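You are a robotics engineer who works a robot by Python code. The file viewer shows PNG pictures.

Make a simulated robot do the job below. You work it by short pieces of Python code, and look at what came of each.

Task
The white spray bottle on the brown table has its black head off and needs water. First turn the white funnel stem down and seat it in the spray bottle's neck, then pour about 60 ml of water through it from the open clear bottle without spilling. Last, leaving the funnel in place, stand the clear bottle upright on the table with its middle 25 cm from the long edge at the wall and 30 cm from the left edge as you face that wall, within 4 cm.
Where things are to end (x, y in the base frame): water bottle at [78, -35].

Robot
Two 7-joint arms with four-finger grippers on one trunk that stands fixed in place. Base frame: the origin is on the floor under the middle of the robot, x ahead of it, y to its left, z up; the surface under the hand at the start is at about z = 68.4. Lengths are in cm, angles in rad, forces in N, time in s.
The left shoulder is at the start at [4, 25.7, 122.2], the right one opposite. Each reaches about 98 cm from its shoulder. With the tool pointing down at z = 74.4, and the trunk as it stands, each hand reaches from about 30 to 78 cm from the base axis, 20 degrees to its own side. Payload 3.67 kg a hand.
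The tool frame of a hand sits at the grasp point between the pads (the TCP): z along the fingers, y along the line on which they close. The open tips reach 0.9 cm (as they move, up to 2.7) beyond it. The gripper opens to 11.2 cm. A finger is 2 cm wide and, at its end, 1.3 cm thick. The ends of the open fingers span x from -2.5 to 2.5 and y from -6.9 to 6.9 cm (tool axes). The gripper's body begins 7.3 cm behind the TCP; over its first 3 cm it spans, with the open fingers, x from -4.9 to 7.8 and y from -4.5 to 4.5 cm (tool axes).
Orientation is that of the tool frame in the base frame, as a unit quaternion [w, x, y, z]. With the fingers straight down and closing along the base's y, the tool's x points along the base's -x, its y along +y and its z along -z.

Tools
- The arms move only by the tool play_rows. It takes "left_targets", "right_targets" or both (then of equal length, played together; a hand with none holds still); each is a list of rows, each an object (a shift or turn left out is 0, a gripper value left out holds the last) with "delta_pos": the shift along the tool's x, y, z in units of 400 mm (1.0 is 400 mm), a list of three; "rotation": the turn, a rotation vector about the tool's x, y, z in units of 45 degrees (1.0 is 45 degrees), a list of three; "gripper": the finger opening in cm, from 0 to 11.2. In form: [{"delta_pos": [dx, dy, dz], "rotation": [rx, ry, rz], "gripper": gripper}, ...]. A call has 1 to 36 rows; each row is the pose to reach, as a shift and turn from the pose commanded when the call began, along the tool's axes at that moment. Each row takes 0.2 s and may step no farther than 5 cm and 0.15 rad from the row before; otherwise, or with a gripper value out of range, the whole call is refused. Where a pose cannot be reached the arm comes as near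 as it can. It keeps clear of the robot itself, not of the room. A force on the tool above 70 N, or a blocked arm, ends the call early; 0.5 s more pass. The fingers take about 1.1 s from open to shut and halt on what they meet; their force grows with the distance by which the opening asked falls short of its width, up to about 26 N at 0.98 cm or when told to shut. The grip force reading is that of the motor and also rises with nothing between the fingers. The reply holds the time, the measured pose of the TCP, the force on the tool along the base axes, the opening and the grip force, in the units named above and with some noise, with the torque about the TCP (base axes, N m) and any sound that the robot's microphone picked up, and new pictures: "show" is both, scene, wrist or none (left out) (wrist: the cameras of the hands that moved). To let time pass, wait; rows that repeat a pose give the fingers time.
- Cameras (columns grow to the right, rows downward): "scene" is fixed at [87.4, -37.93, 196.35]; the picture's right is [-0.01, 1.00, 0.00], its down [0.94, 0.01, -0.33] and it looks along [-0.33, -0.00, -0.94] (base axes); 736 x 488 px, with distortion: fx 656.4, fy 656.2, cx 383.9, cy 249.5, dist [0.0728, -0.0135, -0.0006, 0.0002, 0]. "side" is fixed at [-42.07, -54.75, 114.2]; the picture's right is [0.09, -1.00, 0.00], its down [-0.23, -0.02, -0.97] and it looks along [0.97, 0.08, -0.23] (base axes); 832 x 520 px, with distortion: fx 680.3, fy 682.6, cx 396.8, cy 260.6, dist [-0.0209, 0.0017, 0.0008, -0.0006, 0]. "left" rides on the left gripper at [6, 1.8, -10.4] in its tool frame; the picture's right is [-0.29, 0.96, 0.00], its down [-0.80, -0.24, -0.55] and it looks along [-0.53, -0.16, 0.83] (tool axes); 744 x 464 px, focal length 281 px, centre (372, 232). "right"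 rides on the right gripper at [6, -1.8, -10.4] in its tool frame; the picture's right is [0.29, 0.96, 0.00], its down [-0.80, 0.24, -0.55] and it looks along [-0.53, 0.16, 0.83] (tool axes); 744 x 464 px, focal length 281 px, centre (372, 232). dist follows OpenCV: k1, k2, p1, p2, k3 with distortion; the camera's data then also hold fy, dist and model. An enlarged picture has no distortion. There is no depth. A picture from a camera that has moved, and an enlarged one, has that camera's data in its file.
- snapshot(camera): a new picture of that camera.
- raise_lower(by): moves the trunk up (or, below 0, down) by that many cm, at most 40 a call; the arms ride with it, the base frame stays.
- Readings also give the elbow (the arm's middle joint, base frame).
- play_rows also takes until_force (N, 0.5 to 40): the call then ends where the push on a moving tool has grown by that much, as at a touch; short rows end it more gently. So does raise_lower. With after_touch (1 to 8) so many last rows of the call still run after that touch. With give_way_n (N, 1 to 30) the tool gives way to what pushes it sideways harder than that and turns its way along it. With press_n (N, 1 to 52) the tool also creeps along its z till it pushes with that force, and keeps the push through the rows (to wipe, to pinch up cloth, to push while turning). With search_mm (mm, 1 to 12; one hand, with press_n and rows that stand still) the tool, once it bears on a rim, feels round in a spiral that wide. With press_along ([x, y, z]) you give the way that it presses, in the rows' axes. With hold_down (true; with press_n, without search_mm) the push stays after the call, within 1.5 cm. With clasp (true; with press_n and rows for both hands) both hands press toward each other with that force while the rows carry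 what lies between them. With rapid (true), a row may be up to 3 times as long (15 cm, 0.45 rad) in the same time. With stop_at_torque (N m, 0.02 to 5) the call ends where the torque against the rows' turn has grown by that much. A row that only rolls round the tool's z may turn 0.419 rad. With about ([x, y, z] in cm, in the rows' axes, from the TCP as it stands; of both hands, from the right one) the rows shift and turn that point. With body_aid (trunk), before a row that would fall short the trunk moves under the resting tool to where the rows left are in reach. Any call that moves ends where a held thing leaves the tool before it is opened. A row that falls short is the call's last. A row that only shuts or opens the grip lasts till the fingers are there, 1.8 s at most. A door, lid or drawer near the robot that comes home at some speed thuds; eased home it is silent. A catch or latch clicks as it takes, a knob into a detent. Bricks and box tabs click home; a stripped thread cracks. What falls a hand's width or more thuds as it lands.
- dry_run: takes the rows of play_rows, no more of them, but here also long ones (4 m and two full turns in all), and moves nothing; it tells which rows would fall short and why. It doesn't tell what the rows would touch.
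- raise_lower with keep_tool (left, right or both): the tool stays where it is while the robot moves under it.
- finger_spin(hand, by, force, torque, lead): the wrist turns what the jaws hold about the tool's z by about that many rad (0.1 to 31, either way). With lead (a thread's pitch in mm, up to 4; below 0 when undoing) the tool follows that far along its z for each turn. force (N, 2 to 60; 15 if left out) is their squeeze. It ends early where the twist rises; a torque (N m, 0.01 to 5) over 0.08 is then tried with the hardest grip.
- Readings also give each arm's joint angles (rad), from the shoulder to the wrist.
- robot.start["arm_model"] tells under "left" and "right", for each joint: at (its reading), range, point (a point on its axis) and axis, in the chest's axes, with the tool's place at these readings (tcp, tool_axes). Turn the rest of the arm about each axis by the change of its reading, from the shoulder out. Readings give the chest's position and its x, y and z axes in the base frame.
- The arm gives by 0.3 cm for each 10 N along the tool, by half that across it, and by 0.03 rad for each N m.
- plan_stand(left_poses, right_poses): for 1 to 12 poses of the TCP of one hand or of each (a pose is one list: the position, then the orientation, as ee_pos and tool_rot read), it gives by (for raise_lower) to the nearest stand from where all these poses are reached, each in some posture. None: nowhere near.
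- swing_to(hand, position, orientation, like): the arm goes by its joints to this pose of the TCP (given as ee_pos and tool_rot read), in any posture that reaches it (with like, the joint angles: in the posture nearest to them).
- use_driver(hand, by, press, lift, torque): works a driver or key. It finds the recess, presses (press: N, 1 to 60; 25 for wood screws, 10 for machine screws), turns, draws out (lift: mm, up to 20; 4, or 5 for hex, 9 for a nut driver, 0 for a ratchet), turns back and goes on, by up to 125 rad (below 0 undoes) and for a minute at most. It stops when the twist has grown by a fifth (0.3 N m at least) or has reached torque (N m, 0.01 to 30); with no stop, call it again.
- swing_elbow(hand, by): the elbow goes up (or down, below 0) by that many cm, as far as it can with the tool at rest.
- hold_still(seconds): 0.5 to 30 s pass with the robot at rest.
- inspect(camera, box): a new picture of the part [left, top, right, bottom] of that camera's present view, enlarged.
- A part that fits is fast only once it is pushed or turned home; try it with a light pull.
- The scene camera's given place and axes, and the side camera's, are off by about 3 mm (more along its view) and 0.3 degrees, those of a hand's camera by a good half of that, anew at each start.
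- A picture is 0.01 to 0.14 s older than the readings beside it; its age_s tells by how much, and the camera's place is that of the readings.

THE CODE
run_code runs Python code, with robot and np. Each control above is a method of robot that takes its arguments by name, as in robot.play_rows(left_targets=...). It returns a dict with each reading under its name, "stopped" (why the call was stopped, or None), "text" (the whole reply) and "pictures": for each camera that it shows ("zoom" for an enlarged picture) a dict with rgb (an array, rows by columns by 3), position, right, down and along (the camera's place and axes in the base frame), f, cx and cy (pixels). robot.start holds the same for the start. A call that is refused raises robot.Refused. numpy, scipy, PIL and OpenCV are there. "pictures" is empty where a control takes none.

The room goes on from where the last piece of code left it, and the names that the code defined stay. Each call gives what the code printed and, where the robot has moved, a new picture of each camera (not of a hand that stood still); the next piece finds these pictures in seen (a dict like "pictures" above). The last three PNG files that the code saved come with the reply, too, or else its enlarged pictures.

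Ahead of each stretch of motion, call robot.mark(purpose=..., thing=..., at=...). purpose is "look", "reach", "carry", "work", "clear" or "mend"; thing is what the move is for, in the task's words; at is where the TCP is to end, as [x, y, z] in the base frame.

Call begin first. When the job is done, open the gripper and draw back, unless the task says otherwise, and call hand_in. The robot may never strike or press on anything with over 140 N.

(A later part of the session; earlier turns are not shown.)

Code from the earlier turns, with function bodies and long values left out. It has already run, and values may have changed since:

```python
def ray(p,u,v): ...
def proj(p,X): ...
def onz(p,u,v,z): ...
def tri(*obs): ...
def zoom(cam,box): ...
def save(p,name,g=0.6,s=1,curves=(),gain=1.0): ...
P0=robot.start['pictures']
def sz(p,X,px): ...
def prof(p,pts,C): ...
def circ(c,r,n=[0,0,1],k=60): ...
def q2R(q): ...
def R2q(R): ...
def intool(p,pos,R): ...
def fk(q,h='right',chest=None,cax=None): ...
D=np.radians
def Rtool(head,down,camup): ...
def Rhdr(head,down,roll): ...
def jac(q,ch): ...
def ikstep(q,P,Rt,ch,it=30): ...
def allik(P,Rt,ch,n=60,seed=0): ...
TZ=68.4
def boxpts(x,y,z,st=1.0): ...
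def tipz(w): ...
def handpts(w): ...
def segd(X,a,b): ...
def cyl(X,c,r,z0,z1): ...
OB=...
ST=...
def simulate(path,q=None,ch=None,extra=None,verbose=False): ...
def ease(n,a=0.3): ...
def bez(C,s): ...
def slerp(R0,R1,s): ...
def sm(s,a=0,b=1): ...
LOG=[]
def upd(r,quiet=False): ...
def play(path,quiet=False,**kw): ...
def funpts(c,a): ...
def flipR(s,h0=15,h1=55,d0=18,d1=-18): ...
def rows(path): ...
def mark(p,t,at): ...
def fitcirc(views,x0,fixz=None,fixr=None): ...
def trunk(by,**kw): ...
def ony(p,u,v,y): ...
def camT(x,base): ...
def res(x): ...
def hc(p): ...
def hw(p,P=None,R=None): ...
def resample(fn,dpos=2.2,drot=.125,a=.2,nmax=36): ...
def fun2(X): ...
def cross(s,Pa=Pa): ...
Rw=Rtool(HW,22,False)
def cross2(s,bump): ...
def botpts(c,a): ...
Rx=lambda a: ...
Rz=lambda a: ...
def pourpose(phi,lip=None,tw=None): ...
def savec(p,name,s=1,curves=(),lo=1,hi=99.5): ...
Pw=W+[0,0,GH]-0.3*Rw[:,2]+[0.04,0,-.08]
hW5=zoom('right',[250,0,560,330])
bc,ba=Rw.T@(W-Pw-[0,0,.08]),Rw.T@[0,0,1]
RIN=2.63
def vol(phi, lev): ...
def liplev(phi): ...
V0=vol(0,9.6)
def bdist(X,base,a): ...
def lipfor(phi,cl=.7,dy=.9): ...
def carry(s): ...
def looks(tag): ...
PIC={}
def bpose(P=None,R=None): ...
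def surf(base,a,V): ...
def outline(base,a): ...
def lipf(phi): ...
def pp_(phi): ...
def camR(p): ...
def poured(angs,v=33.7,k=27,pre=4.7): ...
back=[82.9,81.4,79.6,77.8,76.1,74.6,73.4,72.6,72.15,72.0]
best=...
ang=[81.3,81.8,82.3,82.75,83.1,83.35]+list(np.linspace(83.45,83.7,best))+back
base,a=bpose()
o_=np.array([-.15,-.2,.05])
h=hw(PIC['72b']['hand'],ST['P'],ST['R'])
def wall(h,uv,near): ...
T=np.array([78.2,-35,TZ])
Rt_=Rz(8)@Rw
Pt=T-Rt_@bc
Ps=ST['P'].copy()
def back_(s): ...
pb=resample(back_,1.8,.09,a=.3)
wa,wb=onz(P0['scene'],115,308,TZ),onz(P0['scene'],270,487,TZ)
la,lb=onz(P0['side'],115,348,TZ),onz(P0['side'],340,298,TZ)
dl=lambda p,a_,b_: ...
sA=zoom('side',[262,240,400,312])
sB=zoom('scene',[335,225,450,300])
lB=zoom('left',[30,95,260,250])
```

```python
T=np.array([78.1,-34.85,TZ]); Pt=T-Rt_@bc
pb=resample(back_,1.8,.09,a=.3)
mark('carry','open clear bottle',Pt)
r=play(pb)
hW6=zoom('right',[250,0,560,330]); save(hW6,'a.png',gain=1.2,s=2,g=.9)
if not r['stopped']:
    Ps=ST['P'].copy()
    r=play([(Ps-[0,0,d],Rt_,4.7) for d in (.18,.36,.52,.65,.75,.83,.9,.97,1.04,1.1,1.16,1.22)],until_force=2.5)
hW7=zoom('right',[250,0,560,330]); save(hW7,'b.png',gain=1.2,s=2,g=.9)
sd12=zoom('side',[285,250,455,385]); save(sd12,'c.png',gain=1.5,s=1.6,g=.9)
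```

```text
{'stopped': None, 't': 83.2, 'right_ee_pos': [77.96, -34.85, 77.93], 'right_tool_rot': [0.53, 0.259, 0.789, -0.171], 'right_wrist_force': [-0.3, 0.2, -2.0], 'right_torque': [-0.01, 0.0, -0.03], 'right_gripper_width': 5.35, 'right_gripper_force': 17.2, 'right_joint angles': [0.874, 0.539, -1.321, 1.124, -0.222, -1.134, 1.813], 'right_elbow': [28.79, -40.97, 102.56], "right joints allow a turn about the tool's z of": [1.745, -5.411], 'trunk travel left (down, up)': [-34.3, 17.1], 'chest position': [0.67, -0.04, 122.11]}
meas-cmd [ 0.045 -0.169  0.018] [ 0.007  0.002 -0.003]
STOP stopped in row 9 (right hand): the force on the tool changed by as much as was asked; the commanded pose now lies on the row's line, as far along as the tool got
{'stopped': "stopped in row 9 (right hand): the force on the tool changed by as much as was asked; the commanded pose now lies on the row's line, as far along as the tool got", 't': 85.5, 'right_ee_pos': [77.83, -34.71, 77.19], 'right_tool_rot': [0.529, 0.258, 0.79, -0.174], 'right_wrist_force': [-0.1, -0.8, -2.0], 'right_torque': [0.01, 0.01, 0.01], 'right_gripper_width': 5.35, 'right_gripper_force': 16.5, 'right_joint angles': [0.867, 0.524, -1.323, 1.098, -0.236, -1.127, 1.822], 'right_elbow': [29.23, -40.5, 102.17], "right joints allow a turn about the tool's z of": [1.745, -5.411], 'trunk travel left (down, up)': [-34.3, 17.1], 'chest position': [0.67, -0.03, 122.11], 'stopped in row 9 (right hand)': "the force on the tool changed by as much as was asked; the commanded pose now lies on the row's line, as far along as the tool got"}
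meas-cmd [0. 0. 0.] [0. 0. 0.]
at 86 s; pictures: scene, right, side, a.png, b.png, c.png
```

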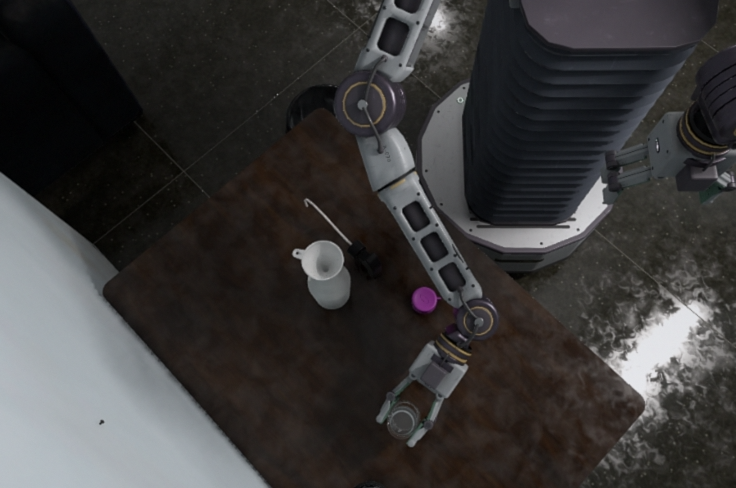

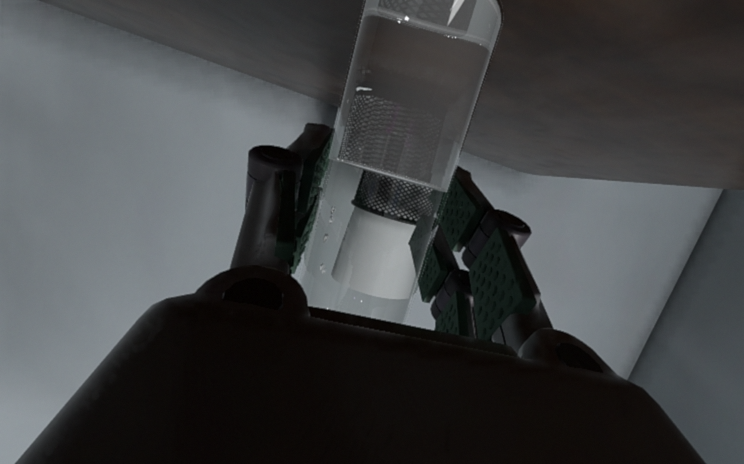

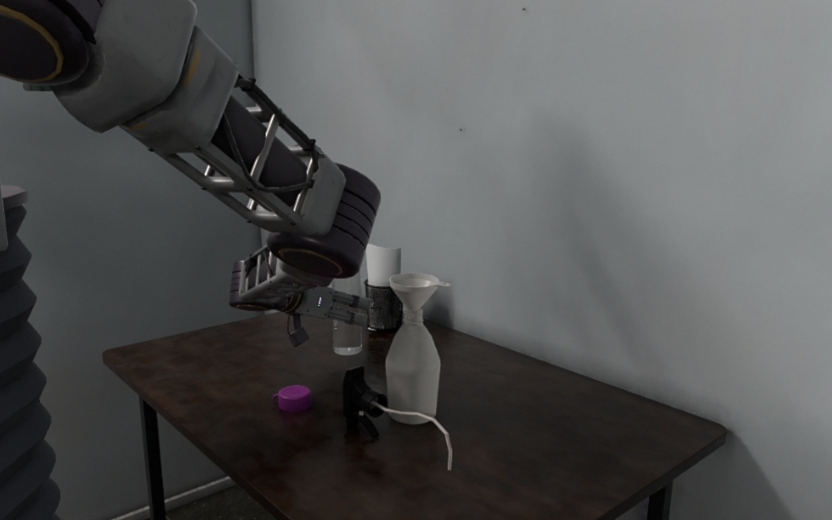

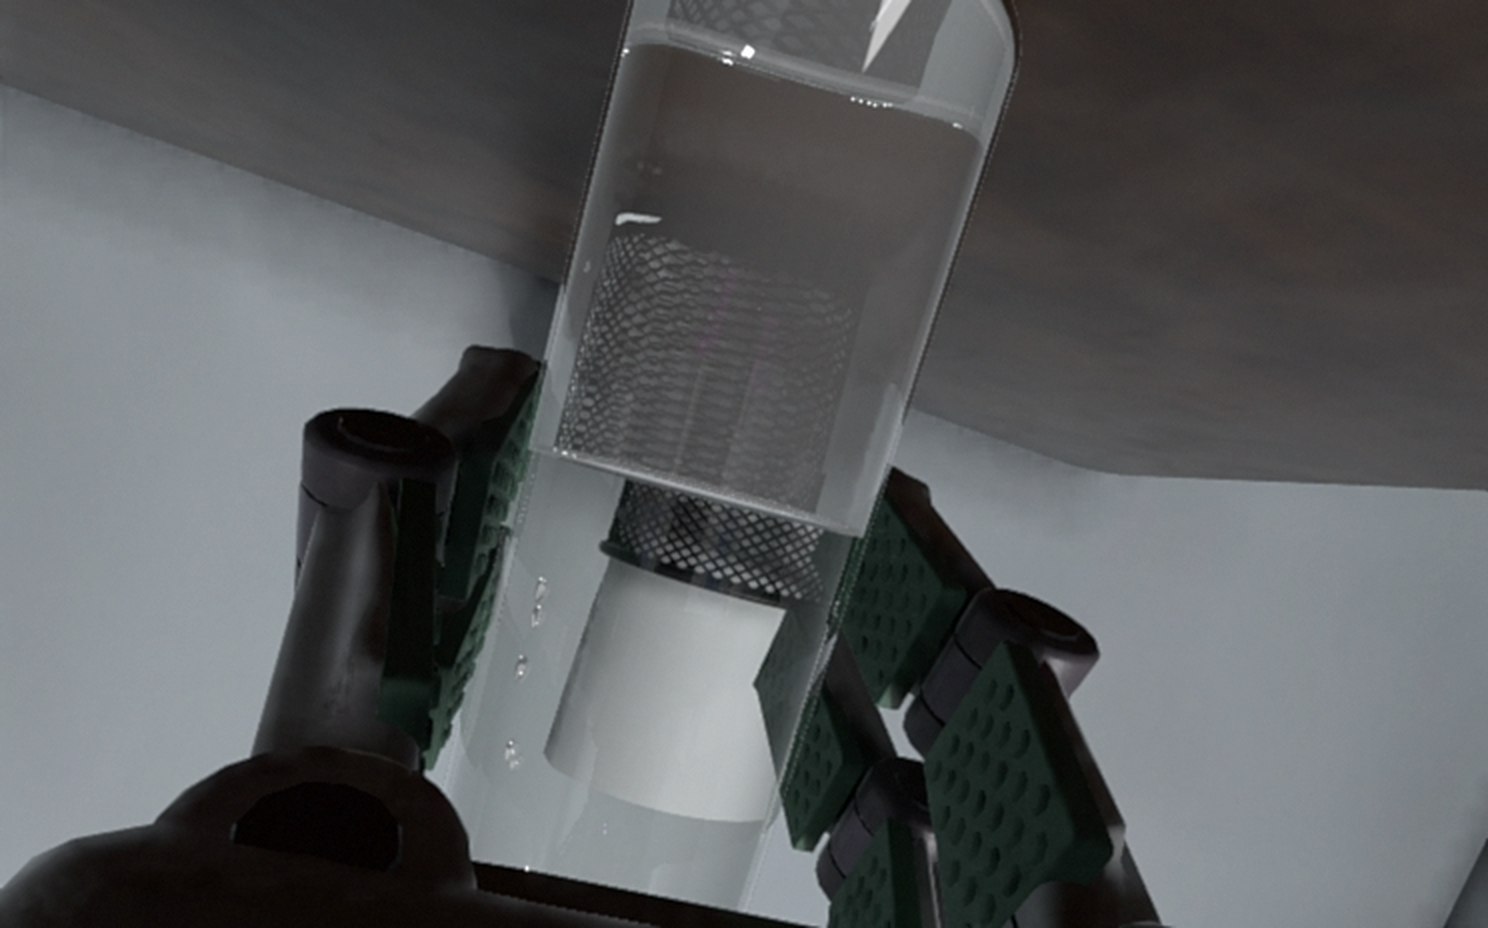

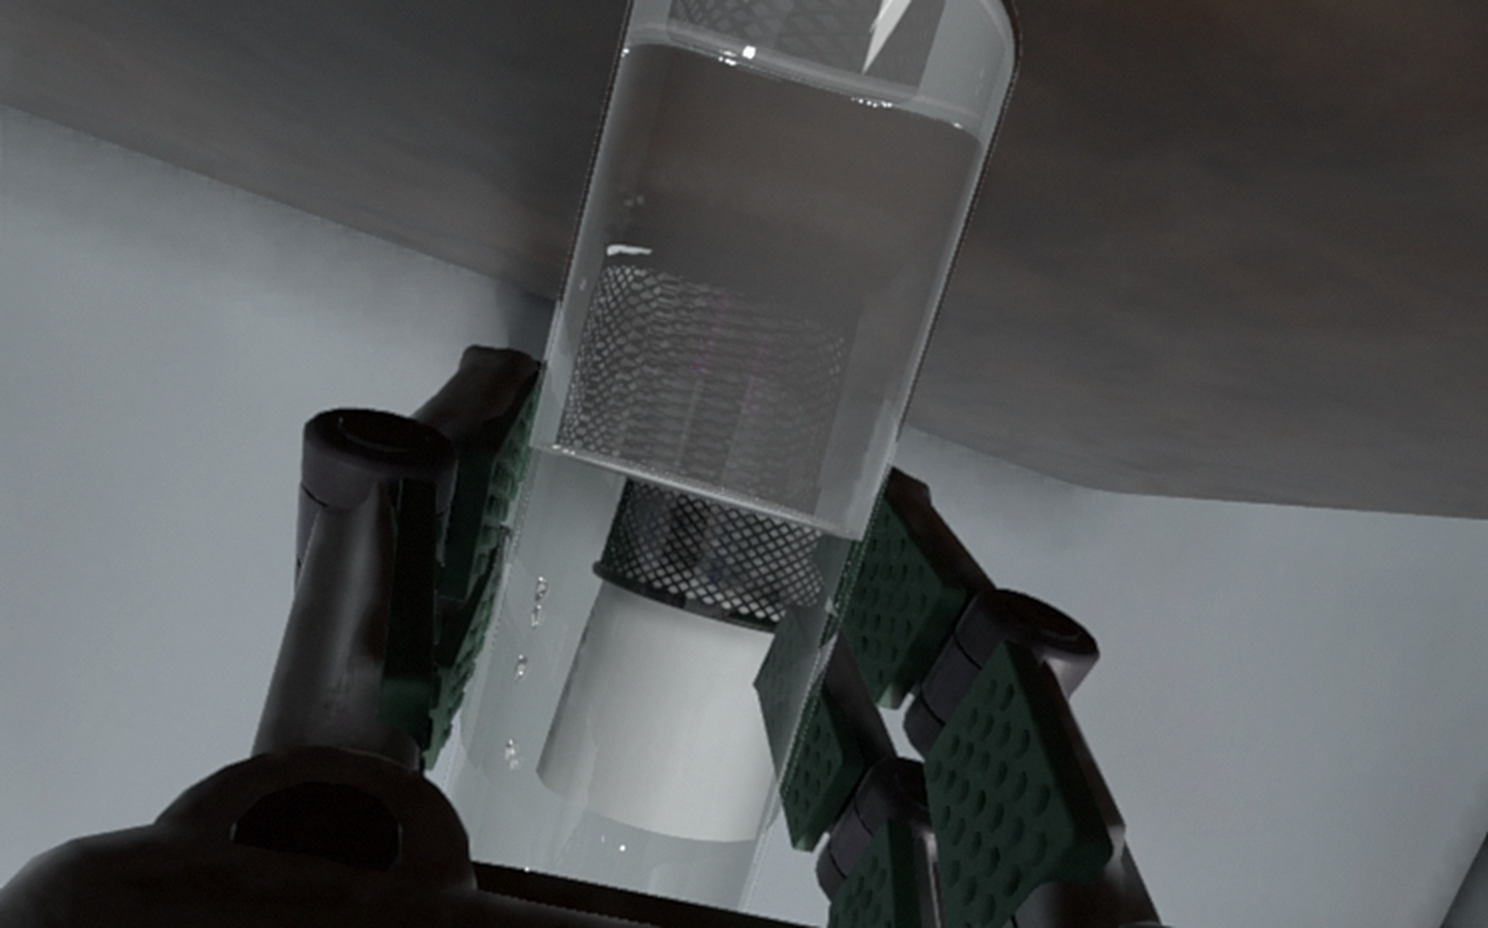

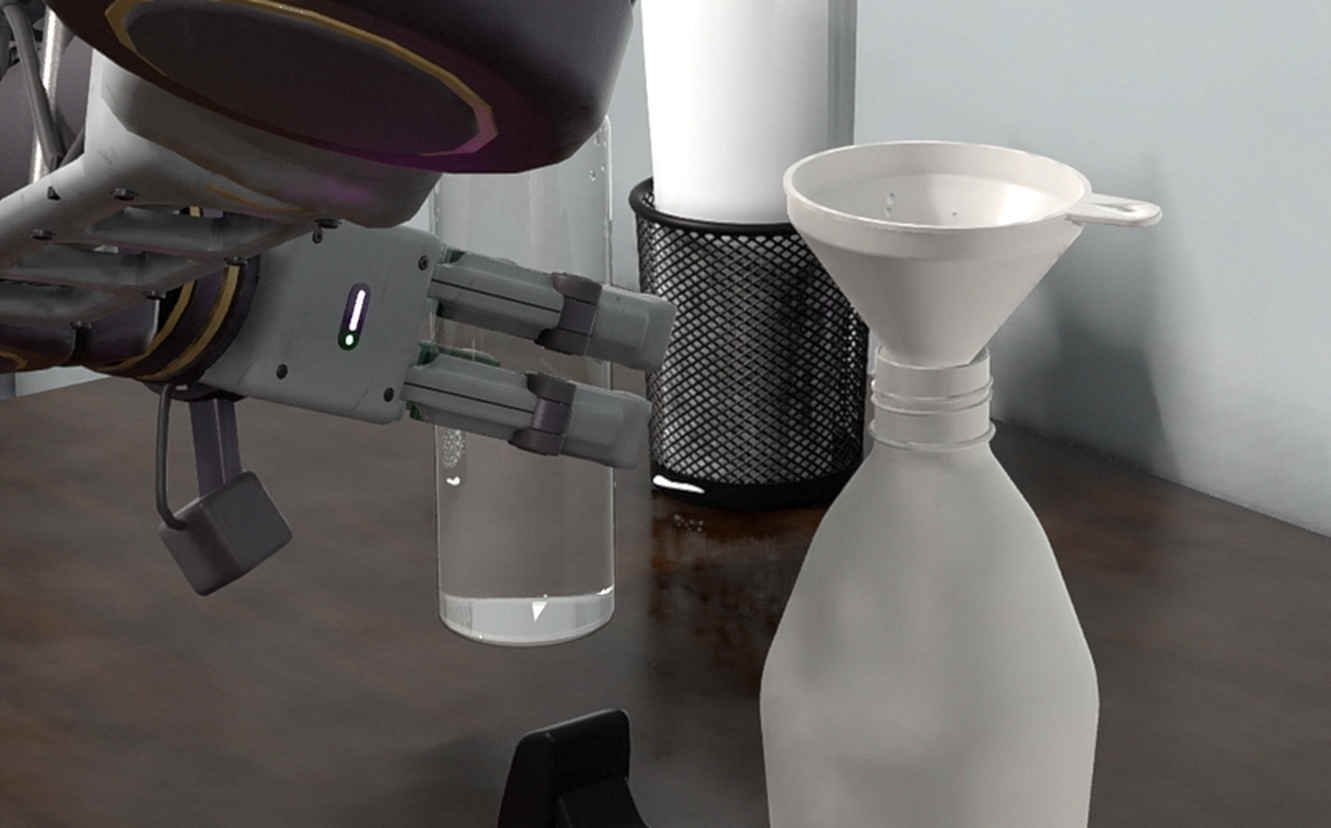

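```python
base,a=bpose(Pw,Rw)
l0=[wall(hw(hW5,Pw,Rw),u,True) for u in [(560,666),(640,696),(720,714)]]
l1=[wall(hw(hW7,Pw,Rw),u,True) for u in [(600,467),(690,493),(790,521)]]
ml=(np.mean(l0)-np.mean(l1))*np.pi*2.645**2; print(np.array(l0),np.array(l1),'poured',ml)
ST['P']=np.array([77.9,-34.7,77.15]); ST['R']=Rt_.copy(); Ps=ST['P'].copy()
h4=np.array([np.cos(D(-36)),np.sin(D(-36)),0]); Pend=Ps-13*h4+[0,0,17]
OB['water']=lambda X:cyl(X,T,2.75,TZ,87.5)
po=[(Ps-[0,0,.04],Rt_,5.6),(Ps-[0,0,.04],Rt_,7.2),(Ps-[0,0,.04],Rt_,9)]+[(bez([Ps,Ps-8*h4+[0,0,3],Pend],s),Rt_,min(11.2,10+4*s)) for s in ease(13)]
simulate(po[2:])
if 53<ml<70:
    mark('clear','open clear bottle',Pend); r=play(po)
    sE=zoom('side',[300,235,470,440]); save(sE,'a.png',gain=1.5,s=1.8,g=.8)
    cE=zoom('scene',[270,225,450,450]); save(cE,'b.png',gain=1.6,s=2)
```

```text
[9.483 9.524 9.52 ] [6.928 6.946 6.935] poured 56.53880362837076
{'table': (4.31, 0), 'wall': (20.82, 0), 'spray': (14.11, 0), 'holder': (8.02, 0), 'head': (12.43, 0), 'funnel': (10.63, 0), 'cap': (6.68, 3), 'water': (1.75, 0)} q [ 0.9    0.742 -1.251  1.809 -0.116 -1.607  1.628] elbow [ 26.765 -46.945 105.589]
{'stopped': None, 't': 90.1, 'right_ee_pos': [67.38, -26.97, 94.08], 'right_tool_rot': [0.53, 0.256, 0.789, -0.173], 'right_wrist_force': [-0.9, -0.4, 0.1], 'right_torque': [0.01, 0.01, -0.01], 'right_gripper_width': 11.14, 'right_gripper_force': 0.2, 'right_joint angles': [0.899, 0.738, -1.243, 1.819, -0.117, -1.62, 1.62], 'right_elbow': [26.53, -46.95, 105.64], "right joints allow a turn about the tool's z of": [2.094, -5.411], 'trunk travel left (down, up)': [-34.3, 17.1], 'chest position': [0.58, -0.02, 122.01]}
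meas-cmd [-0.003  0.089 -0.07 ] [ 0.001  0.004 -0.   ]
at 90 s; pictures: scene, right, side, a.png, b.png
```

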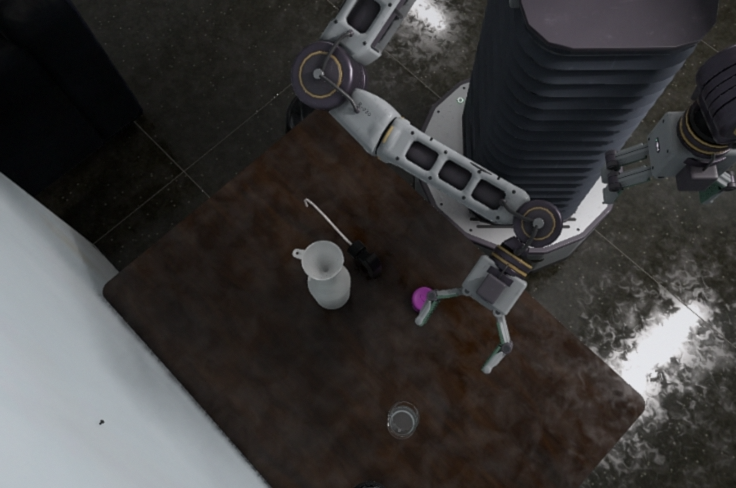

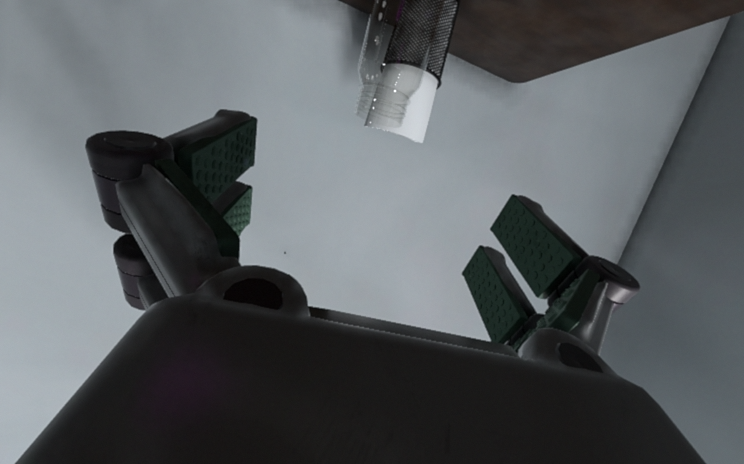

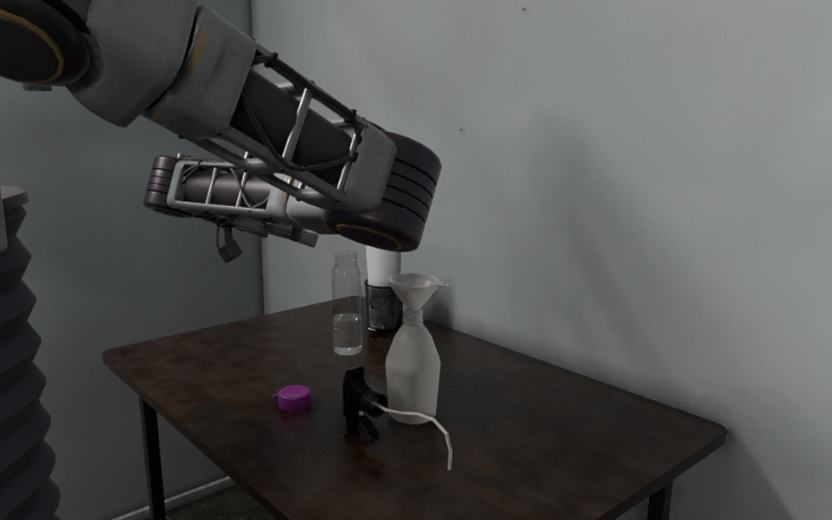

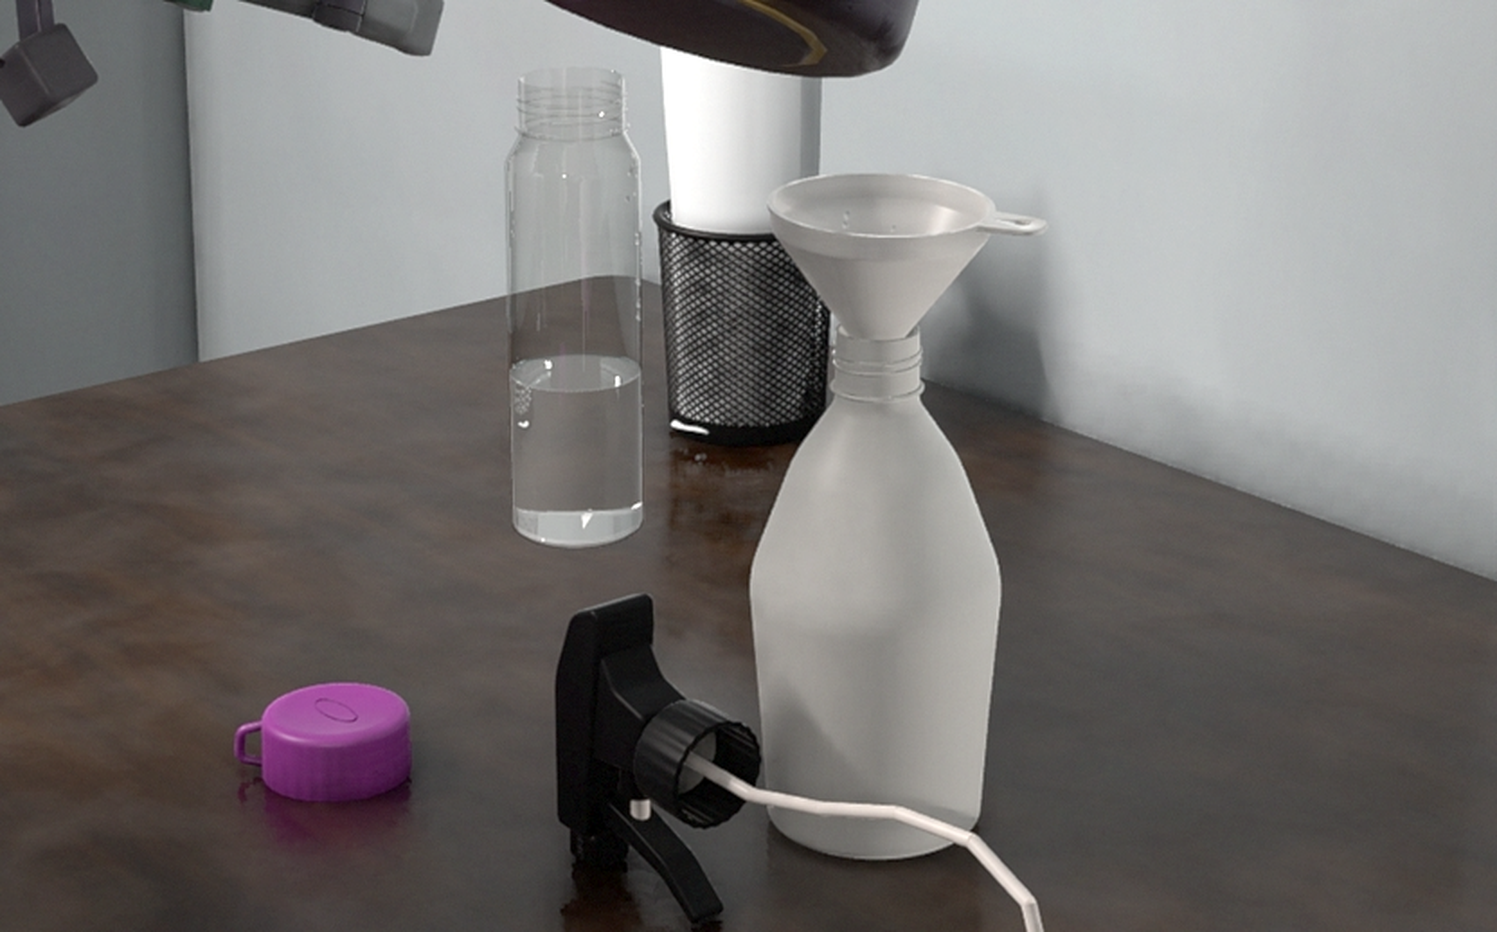

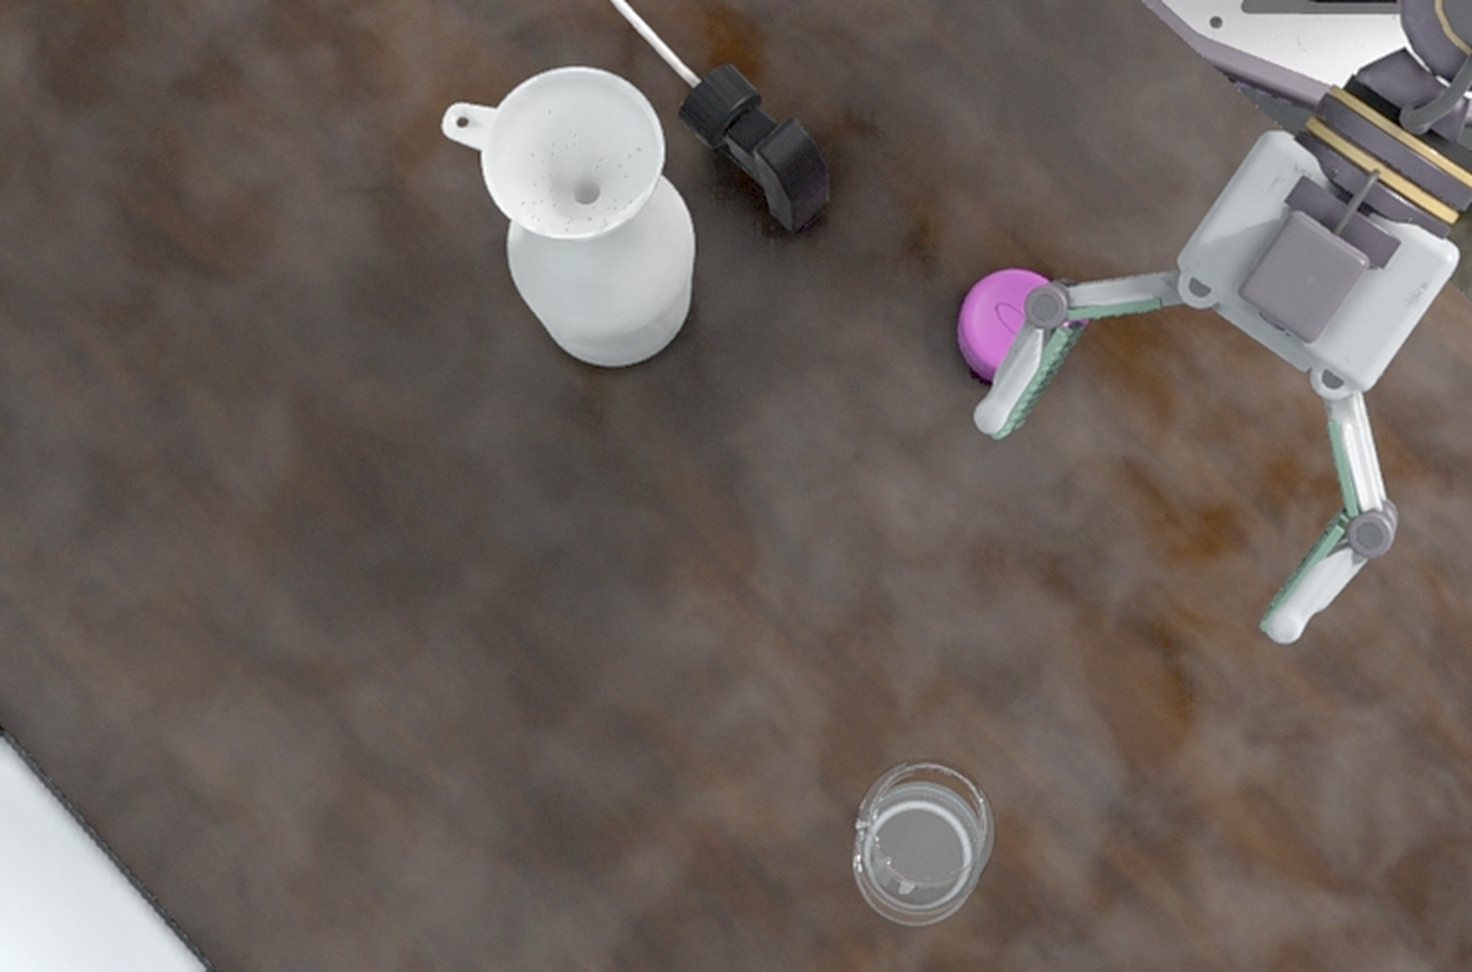

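```python
m,e=tri((sE,571/1.8,78/1.8),(cE,928/2,822/2)); print('mouth',m,e)
print('level',prof(sE,[(575/1.8,373/1.8)],m))
m[2]=TZ; print('edges',dl(m,wa,wb),dl(m,la,lb))
print('funnel',tri((sE,882/1.8,205/1.8),(cE,573/2,153/2)))
print([ (l['t'],k,l[k]) for l in LOG for k in l if 'sound' in k.lower() or 'heard' in k.lower()])
```

```text
mouth [ 77.754 -34.989  87.575] [0.22, 0.22]
level [(-0.17, 6.88)]
edges 24.60648872766319 30.298419433328117
funnel (array([ 52.354, -49.073,  89.297]), [0.1, 0.1])
[]
at 90 s; pictures: none, as the robot has not moved
```

Request:
hand_in()

```text
Handed in.
```

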